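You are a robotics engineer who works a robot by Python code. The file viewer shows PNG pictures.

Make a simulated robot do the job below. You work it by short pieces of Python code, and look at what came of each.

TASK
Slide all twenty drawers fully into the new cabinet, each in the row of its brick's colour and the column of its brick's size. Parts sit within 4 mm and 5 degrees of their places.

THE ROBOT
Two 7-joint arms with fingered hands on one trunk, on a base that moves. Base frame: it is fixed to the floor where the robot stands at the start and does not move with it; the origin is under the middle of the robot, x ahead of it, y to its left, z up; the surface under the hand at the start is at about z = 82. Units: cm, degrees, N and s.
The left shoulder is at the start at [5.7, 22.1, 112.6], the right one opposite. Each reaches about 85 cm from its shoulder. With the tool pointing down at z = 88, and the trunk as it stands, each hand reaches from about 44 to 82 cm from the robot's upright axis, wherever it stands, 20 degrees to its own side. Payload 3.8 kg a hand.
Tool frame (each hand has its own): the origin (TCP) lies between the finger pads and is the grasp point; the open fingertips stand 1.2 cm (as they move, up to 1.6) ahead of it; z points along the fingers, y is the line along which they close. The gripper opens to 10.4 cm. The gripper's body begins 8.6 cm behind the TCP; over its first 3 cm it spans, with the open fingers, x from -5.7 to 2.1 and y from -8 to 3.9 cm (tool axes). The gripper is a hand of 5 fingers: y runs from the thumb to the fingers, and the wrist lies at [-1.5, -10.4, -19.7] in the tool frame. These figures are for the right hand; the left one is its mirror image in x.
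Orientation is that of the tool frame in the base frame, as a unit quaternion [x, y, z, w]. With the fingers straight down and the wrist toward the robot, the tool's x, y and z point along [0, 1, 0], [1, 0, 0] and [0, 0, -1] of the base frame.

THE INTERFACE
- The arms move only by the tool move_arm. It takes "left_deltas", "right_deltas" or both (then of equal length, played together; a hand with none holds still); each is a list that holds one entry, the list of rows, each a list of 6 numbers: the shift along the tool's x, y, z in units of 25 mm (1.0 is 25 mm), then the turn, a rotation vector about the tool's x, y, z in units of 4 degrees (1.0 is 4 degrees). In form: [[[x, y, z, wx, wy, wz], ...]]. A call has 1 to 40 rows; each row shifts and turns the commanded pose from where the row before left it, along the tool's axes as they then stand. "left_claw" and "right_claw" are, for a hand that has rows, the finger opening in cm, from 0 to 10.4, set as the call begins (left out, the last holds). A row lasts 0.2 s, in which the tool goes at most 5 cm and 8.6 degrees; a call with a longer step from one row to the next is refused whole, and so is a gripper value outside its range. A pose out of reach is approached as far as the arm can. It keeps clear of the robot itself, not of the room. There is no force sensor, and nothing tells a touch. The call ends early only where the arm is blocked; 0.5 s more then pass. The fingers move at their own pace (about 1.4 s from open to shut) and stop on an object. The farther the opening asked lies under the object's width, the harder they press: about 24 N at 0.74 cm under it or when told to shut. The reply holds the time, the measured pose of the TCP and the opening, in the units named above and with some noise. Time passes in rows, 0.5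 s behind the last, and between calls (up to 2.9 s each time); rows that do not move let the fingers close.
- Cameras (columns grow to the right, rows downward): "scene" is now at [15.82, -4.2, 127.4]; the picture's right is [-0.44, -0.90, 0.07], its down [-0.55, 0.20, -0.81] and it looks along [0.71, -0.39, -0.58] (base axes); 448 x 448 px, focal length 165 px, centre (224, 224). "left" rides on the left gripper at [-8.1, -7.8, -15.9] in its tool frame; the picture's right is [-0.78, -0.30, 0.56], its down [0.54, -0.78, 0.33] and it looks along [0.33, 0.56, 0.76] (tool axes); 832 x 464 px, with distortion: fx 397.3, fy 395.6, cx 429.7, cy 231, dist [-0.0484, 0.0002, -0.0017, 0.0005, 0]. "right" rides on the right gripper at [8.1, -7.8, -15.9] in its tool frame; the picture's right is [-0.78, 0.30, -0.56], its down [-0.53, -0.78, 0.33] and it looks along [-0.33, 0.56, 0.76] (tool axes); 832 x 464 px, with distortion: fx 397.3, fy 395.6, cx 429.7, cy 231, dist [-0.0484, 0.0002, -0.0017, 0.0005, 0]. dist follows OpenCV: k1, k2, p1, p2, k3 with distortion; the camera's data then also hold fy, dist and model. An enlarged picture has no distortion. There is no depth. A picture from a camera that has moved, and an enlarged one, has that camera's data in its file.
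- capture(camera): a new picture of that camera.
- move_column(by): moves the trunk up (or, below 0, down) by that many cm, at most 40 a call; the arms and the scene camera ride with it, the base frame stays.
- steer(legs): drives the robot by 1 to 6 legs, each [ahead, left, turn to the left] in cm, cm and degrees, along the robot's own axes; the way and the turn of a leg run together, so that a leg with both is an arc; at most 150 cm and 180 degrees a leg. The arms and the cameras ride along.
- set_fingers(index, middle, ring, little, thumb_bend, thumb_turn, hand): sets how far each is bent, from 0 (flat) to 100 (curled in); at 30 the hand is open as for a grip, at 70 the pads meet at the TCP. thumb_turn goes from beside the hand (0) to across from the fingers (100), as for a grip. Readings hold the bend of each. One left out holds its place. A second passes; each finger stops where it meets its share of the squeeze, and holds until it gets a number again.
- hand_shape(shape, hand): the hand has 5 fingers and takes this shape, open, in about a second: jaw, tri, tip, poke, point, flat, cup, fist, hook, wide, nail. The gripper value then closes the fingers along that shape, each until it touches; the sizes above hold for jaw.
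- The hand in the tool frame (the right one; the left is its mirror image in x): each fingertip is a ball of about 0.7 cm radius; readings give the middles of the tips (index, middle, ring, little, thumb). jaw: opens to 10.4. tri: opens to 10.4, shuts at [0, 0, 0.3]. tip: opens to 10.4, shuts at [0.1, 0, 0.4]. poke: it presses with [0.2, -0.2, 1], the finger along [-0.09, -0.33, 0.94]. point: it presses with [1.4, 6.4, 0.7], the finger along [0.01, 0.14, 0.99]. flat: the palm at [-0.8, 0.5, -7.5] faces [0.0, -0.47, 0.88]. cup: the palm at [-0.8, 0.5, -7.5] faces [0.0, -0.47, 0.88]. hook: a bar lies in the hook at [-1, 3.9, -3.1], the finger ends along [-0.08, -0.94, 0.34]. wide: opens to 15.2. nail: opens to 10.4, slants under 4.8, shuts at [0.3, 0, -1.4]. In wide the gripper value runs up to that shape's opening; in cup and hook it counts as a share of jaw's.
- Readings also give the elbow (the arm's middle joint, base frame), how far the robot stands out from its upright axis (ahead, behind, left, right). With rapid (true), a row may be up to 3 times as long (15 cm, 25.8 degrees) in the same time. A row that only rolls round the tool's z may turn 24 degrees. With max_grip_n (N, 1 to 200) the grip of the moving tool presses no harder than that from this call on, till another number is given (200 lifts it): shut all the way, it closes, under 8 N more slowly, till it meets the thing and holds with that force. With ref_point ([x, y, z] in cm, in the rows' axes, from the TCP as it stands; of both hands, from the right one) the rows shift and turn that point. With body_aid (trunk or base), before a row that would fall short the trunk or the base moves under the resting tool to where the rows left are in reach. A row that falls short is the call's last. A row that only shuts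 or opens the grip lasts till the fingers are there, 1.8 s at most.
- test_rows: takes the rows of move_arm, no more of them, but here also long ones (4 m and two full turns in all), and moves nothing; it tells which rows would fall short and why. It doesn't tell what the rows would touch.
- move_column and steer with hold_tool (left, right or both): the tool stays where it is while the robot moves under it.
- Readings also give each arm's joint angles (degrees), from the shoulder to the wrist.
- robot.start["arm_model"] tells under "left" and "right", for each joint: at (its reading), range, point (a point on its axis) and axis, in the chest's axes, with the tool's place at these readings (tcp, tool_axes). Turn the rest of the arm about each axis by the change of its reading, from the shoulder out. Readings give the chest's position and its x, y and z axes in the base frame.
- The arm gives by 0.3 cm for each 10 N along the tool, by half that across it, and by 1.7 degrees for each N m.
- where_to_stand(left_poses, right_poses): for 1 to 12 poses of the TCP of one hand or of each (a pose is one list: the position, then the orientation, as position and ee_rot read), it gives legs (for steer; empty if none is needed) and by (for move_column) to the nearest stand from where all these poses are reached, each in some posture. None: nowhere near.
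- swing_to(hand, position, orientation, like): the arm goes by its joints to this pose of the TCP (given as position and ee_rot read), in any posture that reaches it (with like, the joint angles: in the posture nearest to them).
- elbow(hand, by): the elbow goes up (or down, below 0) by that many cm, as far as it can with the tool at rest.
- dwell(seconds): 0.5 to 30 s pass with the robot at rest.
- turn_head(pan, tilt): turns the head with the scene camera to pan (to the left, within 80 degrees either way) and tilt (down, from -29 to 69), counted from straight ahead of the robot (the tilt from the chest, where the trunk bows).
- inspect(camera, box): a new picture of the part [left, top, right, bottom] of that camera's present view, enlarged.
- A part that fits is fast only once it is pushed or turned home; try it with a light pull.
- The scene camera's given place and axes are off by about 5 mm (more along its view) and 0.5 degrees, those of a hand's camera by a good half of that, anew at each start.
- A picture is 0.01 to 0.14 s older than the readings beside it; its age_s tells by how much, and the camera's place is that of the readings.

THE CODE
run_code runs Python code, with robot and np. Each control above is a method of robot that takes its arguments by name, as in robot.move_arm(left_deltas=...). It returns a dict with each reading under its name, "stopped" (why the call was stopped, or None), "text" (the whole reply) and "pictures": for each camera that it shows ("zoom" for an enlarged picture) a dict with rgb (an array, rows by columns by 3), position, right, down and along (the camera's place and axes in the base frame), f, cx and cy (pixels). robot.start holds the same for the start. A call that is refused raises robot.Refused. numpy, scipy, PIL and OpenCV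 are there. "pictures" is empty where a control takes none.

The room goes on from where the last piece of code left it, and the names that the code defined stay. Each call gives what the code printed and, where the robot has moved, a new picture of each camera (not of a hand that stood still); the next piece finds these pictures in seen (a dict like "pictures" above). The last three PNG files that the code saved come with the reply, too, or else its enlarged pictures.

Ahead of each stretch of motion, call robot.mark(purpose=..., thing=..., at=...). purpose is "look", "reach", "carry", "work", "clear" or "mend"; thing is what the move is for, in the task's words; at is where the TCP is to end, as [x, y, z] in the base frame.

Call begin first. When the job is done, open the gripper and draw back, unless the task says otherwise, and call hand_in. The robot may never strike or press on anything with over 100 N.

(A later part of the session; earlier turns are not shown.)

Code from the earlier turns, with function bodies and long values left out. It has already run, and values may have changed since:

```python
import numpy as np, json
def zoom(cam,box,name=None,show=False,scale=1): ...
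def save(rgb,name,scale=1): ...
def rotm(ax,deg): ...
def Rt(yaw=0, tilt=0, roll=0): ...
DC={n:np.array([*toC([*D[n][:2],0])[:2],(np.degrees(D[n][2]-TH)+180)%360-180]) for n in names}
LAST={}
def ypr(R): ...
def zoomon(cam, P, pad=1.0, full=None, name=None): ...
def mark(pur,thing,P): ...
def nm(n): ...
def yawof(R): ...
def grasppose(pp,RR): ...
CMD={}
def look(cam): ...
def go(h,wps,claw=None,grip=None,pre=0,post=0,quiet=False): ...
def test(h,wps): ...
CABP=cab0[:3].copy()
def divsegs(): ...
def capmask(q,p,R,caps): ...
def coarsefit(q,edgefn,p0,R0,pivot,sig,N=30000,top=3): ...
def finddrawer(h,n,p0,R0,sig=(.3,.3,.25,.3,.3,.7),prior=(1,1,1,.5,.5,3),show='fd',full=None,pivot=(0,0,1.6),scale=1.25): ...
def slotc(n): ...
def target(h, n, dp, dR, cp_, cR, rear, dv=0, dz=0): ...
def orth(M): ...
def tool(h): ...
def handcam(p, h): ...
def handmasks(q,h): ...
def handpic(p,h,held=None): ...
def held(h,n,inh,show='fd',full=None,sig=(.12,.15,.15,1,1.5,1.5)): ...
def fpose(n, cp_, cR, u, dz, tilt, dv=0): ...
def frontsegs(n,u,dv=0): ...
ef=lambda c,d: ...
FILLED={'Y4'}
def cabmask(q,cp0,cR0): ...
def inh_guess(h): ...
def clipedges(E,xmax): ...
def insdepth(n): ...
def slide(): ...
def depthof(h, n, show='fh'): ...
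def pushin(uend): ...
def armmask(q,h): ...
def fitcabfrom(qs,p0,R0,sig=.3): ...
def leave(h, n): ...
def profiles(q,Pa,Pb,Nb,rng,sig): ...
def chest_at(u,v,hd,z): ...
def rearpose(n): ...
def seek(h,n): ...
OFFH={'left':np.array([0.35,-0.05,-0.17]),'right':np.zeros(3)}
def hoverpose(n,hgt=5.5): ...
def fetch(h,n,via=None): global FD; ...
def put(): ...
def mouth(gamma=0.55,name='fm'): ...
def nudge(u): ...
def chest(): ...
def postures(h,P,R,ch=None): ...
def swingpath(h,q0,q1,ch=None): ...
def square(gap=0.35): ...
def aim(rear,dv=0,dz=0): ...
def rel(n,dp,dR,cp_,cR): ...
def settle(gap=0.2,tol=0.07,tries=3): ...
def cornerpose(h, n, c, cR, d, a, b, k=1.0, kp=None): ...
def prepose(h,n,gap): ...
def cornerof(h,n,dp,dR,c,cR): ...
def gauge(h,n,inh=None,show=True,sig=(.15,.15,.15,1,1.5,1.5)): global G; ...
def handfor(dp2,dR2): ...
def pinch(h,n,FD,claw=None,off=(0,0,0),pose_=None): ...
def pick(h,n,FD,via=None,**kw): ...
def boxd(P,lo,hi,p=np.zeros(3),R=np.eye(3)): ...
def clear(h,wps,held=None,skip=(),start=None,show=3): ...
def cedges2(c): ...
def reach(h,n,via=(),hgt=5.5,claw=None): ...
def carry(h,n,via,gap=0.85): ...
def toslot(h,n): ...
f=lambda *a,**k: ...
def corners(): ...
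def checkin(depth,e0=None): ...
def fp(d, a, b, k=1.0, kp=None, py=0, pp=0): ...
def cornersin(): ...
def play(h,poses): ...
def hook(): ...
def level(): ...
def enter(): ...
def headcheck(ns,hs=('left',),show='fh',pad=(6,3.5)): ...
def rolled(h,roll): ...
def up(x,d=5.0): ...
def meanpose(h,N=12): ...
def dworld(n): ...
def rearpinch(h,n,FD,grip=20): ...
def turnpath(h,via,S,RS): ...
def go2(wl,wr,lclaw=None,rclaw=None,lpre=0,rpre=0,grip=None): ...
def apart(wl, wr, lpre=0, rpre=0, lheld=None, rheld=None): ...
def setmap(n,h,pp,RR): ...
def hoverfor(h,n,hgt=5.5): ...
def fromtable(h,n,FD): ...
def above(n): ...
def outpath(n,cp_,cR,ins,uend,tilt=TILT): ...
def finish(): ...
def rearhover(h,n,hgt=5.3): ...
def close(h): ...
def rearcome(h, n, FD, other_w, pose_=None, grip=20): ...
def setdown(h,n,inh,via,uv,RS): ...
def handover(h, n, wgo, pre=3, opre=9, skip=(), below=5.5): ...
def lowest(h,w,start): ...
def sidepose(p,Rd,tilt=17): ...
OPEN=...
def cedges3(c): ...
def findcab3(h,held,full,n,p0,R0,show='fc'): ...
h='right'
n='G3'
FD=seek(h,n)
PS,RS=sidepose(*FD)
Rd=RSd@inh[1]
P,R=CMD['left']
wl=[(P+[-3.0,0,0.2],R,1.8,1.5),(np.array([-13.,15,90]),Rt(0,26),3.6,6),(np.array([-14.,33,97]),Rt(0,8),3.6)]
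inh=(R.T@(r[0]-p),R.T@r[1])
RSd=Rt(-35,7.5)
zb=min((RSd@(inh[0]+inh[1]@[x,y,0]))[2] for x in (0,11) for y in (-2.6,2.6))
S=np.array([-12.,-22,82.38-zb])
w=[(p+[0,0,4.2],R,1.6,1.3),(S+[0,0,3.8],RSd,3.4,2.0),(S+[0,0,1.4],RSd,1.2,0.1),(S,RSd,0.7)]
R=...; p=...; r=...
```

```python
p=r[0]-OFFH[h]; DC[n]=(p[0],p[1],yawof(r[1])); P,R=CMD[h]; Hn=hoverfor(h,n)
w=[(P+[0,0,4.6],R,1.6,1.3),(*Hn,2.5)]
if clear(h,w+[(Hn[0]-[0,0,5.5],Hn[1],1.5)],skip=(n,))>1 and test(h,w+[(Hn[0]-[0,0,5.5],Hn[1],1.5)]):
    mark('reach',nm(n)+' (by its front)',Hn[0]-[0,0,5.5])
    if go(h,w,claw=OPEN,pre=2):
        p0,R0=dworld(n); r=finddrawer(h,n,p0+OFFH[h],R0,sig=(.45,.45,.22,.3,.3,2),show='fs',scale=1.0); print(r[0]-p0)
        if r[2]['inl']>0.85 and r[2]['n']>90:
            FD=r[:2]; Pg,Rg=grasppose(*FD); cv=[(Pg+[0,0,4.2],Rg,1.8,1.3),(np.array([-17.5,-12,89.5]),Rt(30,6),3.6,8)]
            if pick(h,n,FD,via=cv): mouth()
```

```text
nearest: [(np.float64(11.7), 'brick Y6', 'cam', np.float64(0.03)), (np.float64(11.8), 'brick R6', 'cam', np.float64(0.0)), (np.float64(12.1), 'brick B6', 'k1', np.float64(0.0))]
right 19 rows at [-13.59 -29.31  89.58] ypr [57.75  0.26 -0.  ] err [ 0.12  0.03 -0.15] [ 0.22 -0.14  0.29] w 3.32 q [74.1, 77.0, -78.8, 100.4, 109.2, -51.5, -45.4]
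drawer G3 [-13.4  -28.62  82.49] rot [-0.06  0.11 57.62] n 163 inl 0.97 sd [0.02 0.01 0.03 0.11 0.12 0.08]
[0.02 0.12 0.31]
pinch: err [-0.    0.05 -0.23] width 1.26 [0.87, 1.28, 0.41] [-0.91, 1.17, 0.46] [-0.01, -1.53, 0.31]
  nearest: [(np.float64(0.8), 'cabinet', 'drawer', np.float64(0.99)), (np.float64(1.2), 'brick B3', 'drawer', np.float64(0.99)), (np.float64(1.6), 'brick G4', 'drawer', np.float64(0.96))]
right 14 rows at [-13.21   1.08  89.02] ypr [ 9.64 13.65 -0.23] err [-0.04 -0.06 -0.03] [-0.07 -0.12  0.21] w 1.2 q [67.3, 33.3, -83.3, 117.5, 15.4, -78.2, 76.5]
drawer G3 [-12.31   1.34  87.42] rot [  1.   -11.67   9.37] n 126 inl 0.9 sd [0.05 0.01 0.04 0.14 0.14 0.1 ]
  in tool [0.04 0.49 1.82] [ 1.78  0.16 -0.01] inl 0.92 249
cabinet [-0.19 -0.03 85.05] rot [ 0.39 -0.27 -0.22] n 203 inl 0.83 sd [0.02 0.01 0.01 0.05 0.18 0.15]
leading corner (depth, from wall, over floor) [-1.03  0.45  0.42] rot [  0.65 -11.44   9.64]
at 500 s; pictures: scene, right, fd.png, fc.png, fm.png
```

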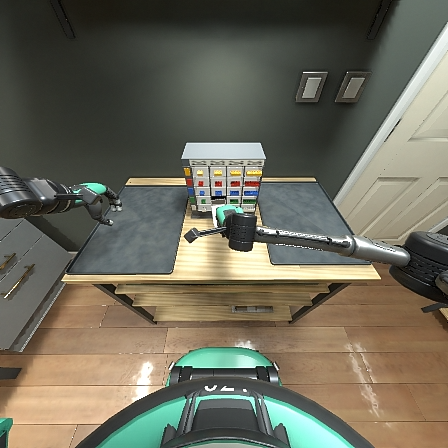

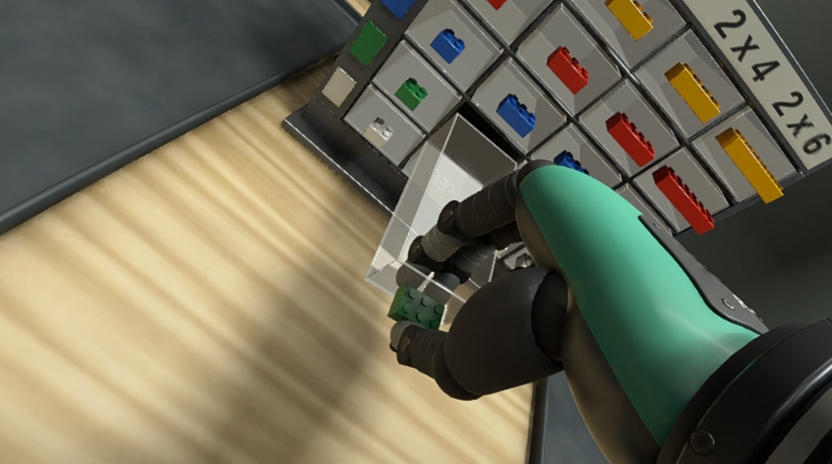

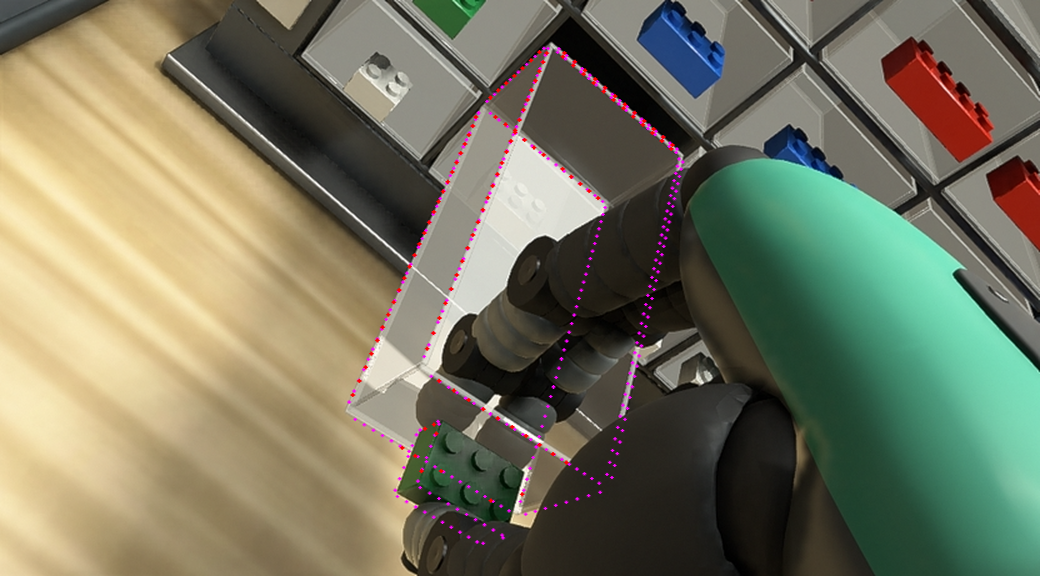

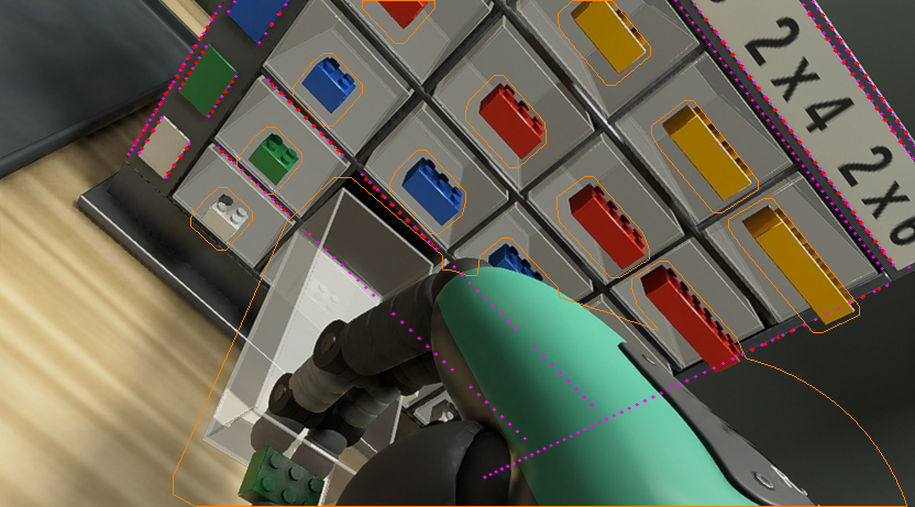

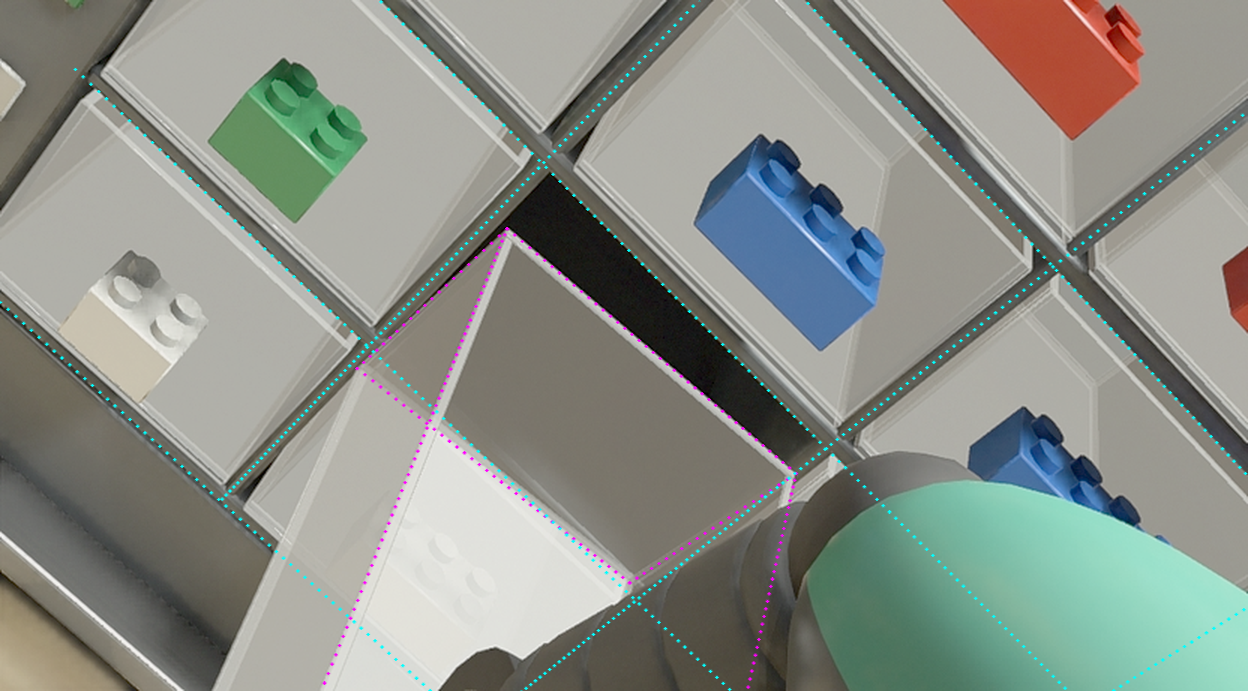

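```python
u=put(); print(u)
```

```text
drawer G3 [-10.46   2.77  87.27] rot [  0.4  -11.54  -0.5 ] n 126 inl 0.89 sd [0.04 0.02 0.04 0.14 0.14 0.1 ]
  in tool [0.03 0.55 1.88] [ 1.46  0.37 -0.66] inl 0.91 250
cabinet [-0.22 -0.08 85.15] rot [ 0.07 -0.33 -0.15] n 142 inl 0.83 sd [0.02 0.01 0.01 0.06 0.2  0.14]
leading corner (depth, from wall, over floor) [0.56 0.01 0.11] rot [  0.34 -11.26  -0.34]
  corners {(2.6, 0): [0.59, 2.51, -1.54], (2.6, 3.37): [-0.07, 2.49, 1.76], (-2.6, 0): [0.56, -2.69, -1.58], (-2.6, 3.37): [-0.1, -2.71, 1.73]}
cabinet [-0.18 -0.05 85.11] rot [ 0.16 -0.33  0.06] n 215 inl 0.91 sd [0.02 0.01 0.01 0.06 0.17 0.14]
entered: reading err [-0.12  0.02 -0.19] (before None ) inl 0.88
against slot: rear [ 0.96 -0.03  0.09] front [-10.04   0.01   0.04] rot [ 0.41 -0.27 -0.22]
right 3 rows at [-8.18  2.74 91.06] ypr [-0.72  1.68 -0.18] err [ 0.02 -0.02 -0.14] [0.11 0.11 0.09] w 1.25 q [72.2, 20.4, -75.5, 97.9, 31.3, -86.5, 72.0]
right 18 rows at [-4.61  2.85 89.36] ypr [-0.35 46.38  0.34] err [-0.03  0.07  0.02] [ 0.08 -0.04 -0.17] w 3.16 q [66.6, 22.3, -96.5, 98.8, -25.8, -80.1, 101.6]
cabinet (head) [-0.45  0.11 84.78] [ 0.06 -0.21  0.13] inl 0.99 357
  G3 front at u=0.04 (edge 23.2) 
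0.04
at 510 s; pictures: scene, right, fe.png, fh.png
```

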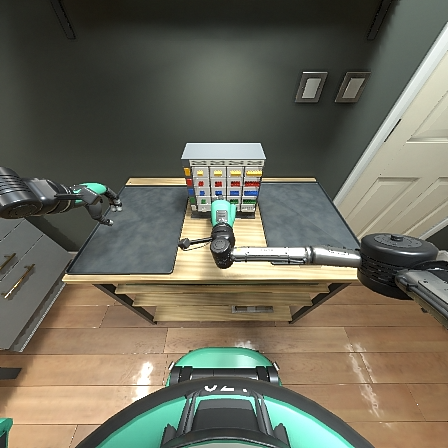

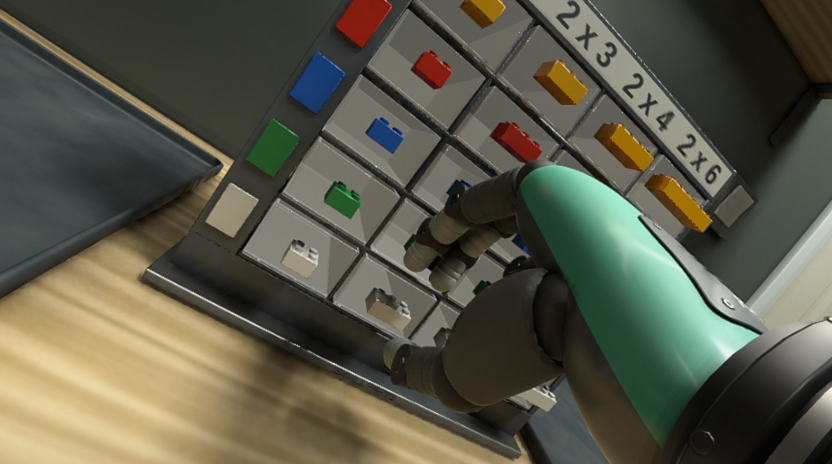

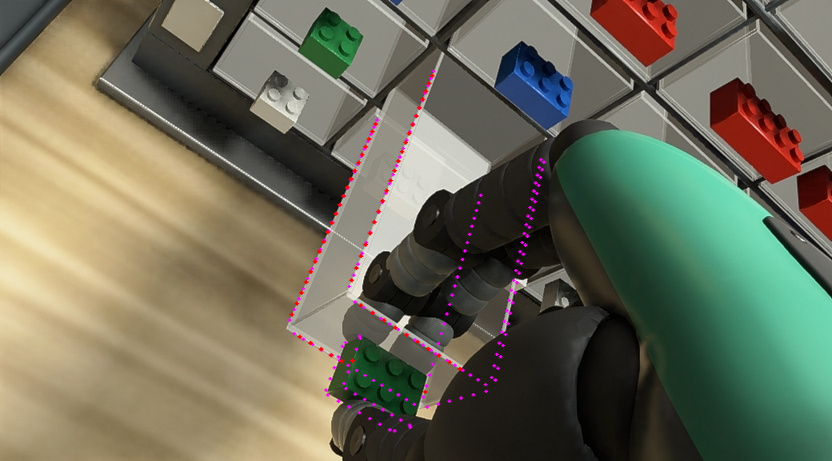

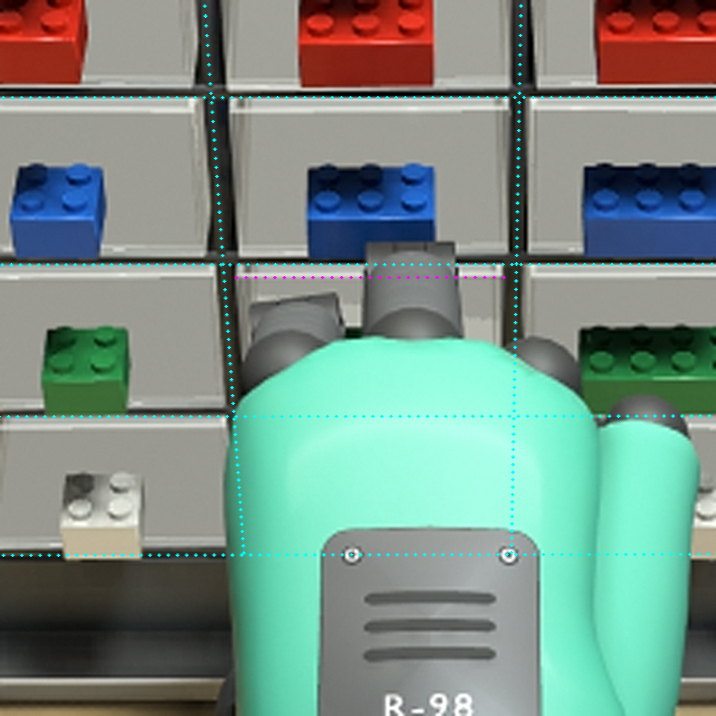

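```python
h='right'; P,R=CMD[h]
w=[(P+[-3.0,0,0.2],R,1.8,1.5),(np.array([-13.,-6,92]),Rt(5,30),3.6,6),(np.array([-16.,-28,97]),Rt(30,10),3.6)]
if clear(h,w)>0.3 and test(h,w):
    mark('clear','draw back from the cabinet',w[-1][0]); go(h,w)
    allN=[c+s for c in 'YRBGW' for s in '2346']
    o=headcheck(allN,hs=(),show=None); print(len(FILLED),o)
    fs,_=look('scene'); z=zoomon('scene',np.array([[u,v,z] for u in (-2,0) for v in (14.5,-12.5) for z in (-3,23)])+CABP,1.03,fs); save(z['rgb'],'all',1.8)
    z=zoom('scene',(60,60,390,300)); save(z['rgb'],'room',2)
```

```text
nearest: [(np.float64(0.6), 'brick B3', 'mdip', np.float64(0.0)), (np.float64(0.7), 'brick G3', 'mtip', np.float64(0.0)), (np.float64(2.0), 'cabinet', 'mdip', np.float64(0.0))]
right 14 rows at [-16.06 -27.93  96.91] ypr [30.16 10.11  0.14] err [-0.06  0.07 -0.09] [ 0.18 -0.02  0.18] w 3.26 q [86.4, 93.5, -86.4, 124.6, 86.1, -37.3, 1.4]
cabinet (head) [-0.48  0.11 84.79] [ 0.05 -0.14  0.13] inl 0.98 360
  Y2 front at u=0.00 (edge 25.1) 
  Y3 front at u=0.08 (edge 30.8) 
  Y4 front at u=0.08 (edge 31.9) 
  Y6 front at u=0.08 (edge 30.5) 
  R2 front at u=0.08 (edge 26.2) 
  R3 front at u=-0.02 (edge 27.1) 
  R4 front at u=0.08 (edge 30.9) 
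  R6 front at u=0.06 (edge 24.8) 
  B2 front at u=0.06 (edge 24.4) 
  B3 front at u=0.04 (edge 26.4) 
  B4 front at u=0.04 (edge 27.7) 
  B6 front at u=0.02 (edge 25.1) 
  G2 front at u=0.04 (edge 27.5) 
  G3 front at u=0.08 (edge 21.5) 
  G4 front at u=0.02 (edge 28.5) 
  G6 front at u=0.02 (edge 25.5) 
  W2 front at u=0.04 (edge 23.1) 
  W3 front at u=0.04 (edge 23.7) 
  W4 front at u=0.02 (edge 24.2) 
  W6 front at u=0.00 (edge 24.8) 
20 {'Y2': np.float64(0.0), 'Y3': np.float64(0.08), 'Y4': np.float64(0.08), 'Y6': np.float64(0.08), 'R2': np.float64(0.08), 'R3': np.float64(-0.02), 'R4': np.float64(0.08), 'R6': np.float64(0.06), 'B2': np.float64(0.06), 'B3': np.float64(0.04), 'B4': np.float64(0.04), 'B6': np.float64(0.02), 'G2': np.float64(0.04), 'G3': np.float64(0.08), 'G4': np.float64(0.02), 'G6': np.float64(0.02), 'W2': np.float64(0.04), 'W3': np.float64(0.04), 'W4': np.float64(0.02), 'W6': np.float64(0.0)}
at 513 s; pictures: scene, right, all.png, room.png
```

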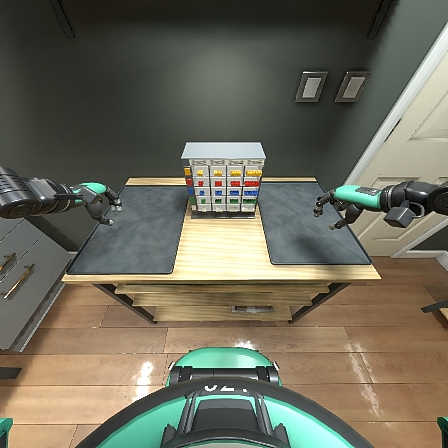

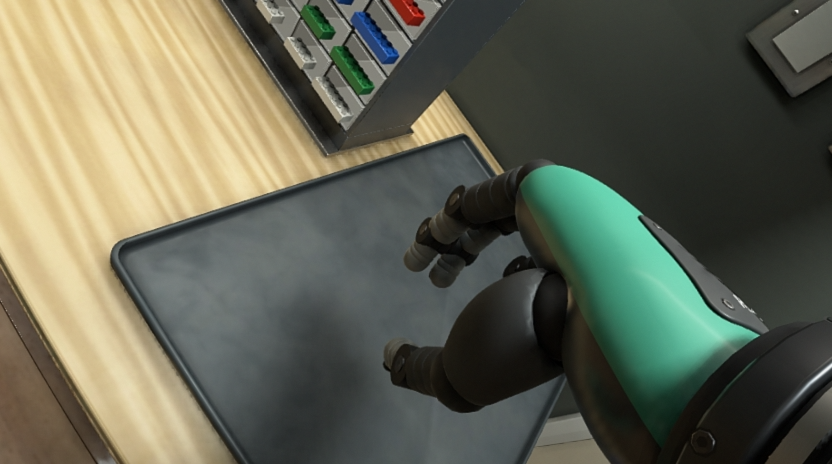

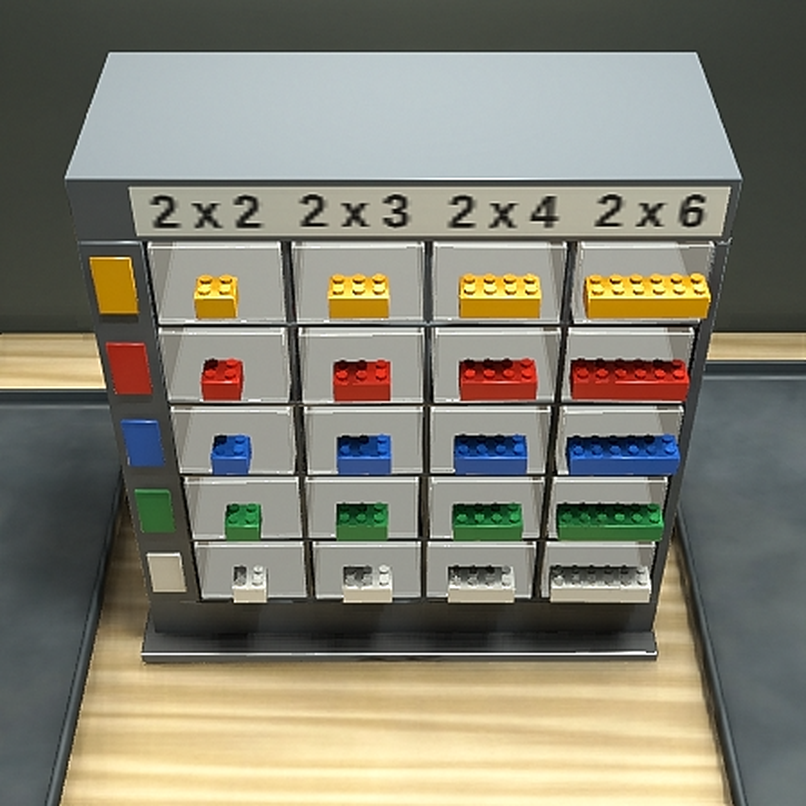

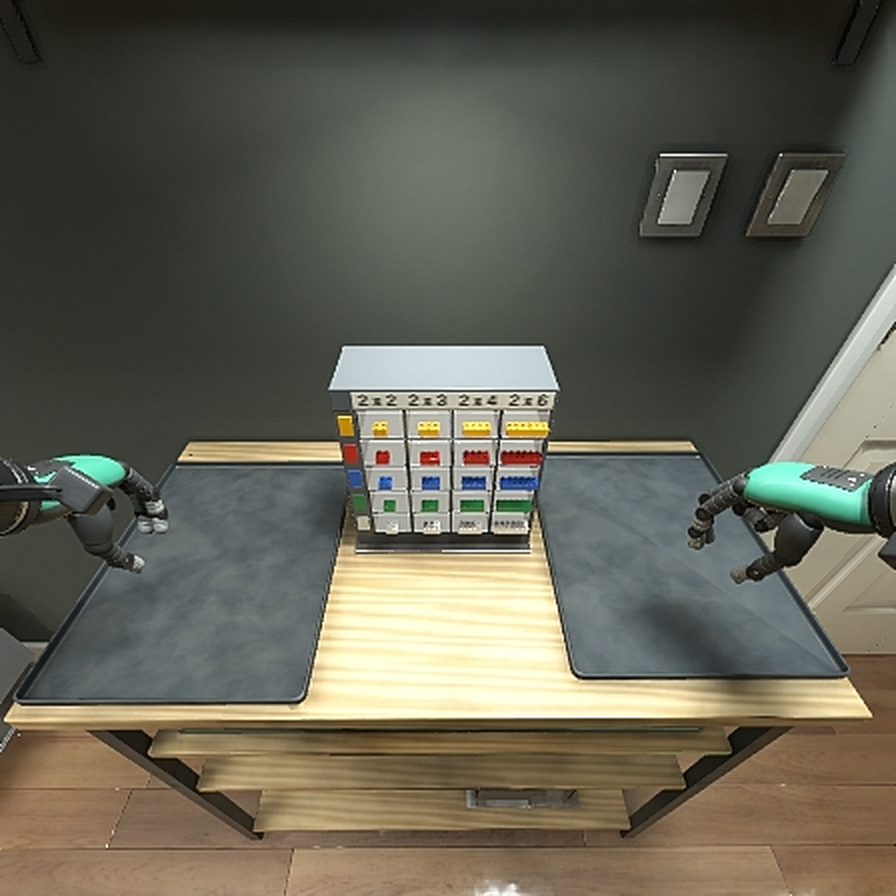

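Request:
hand_in()

```text
Handed in.
```

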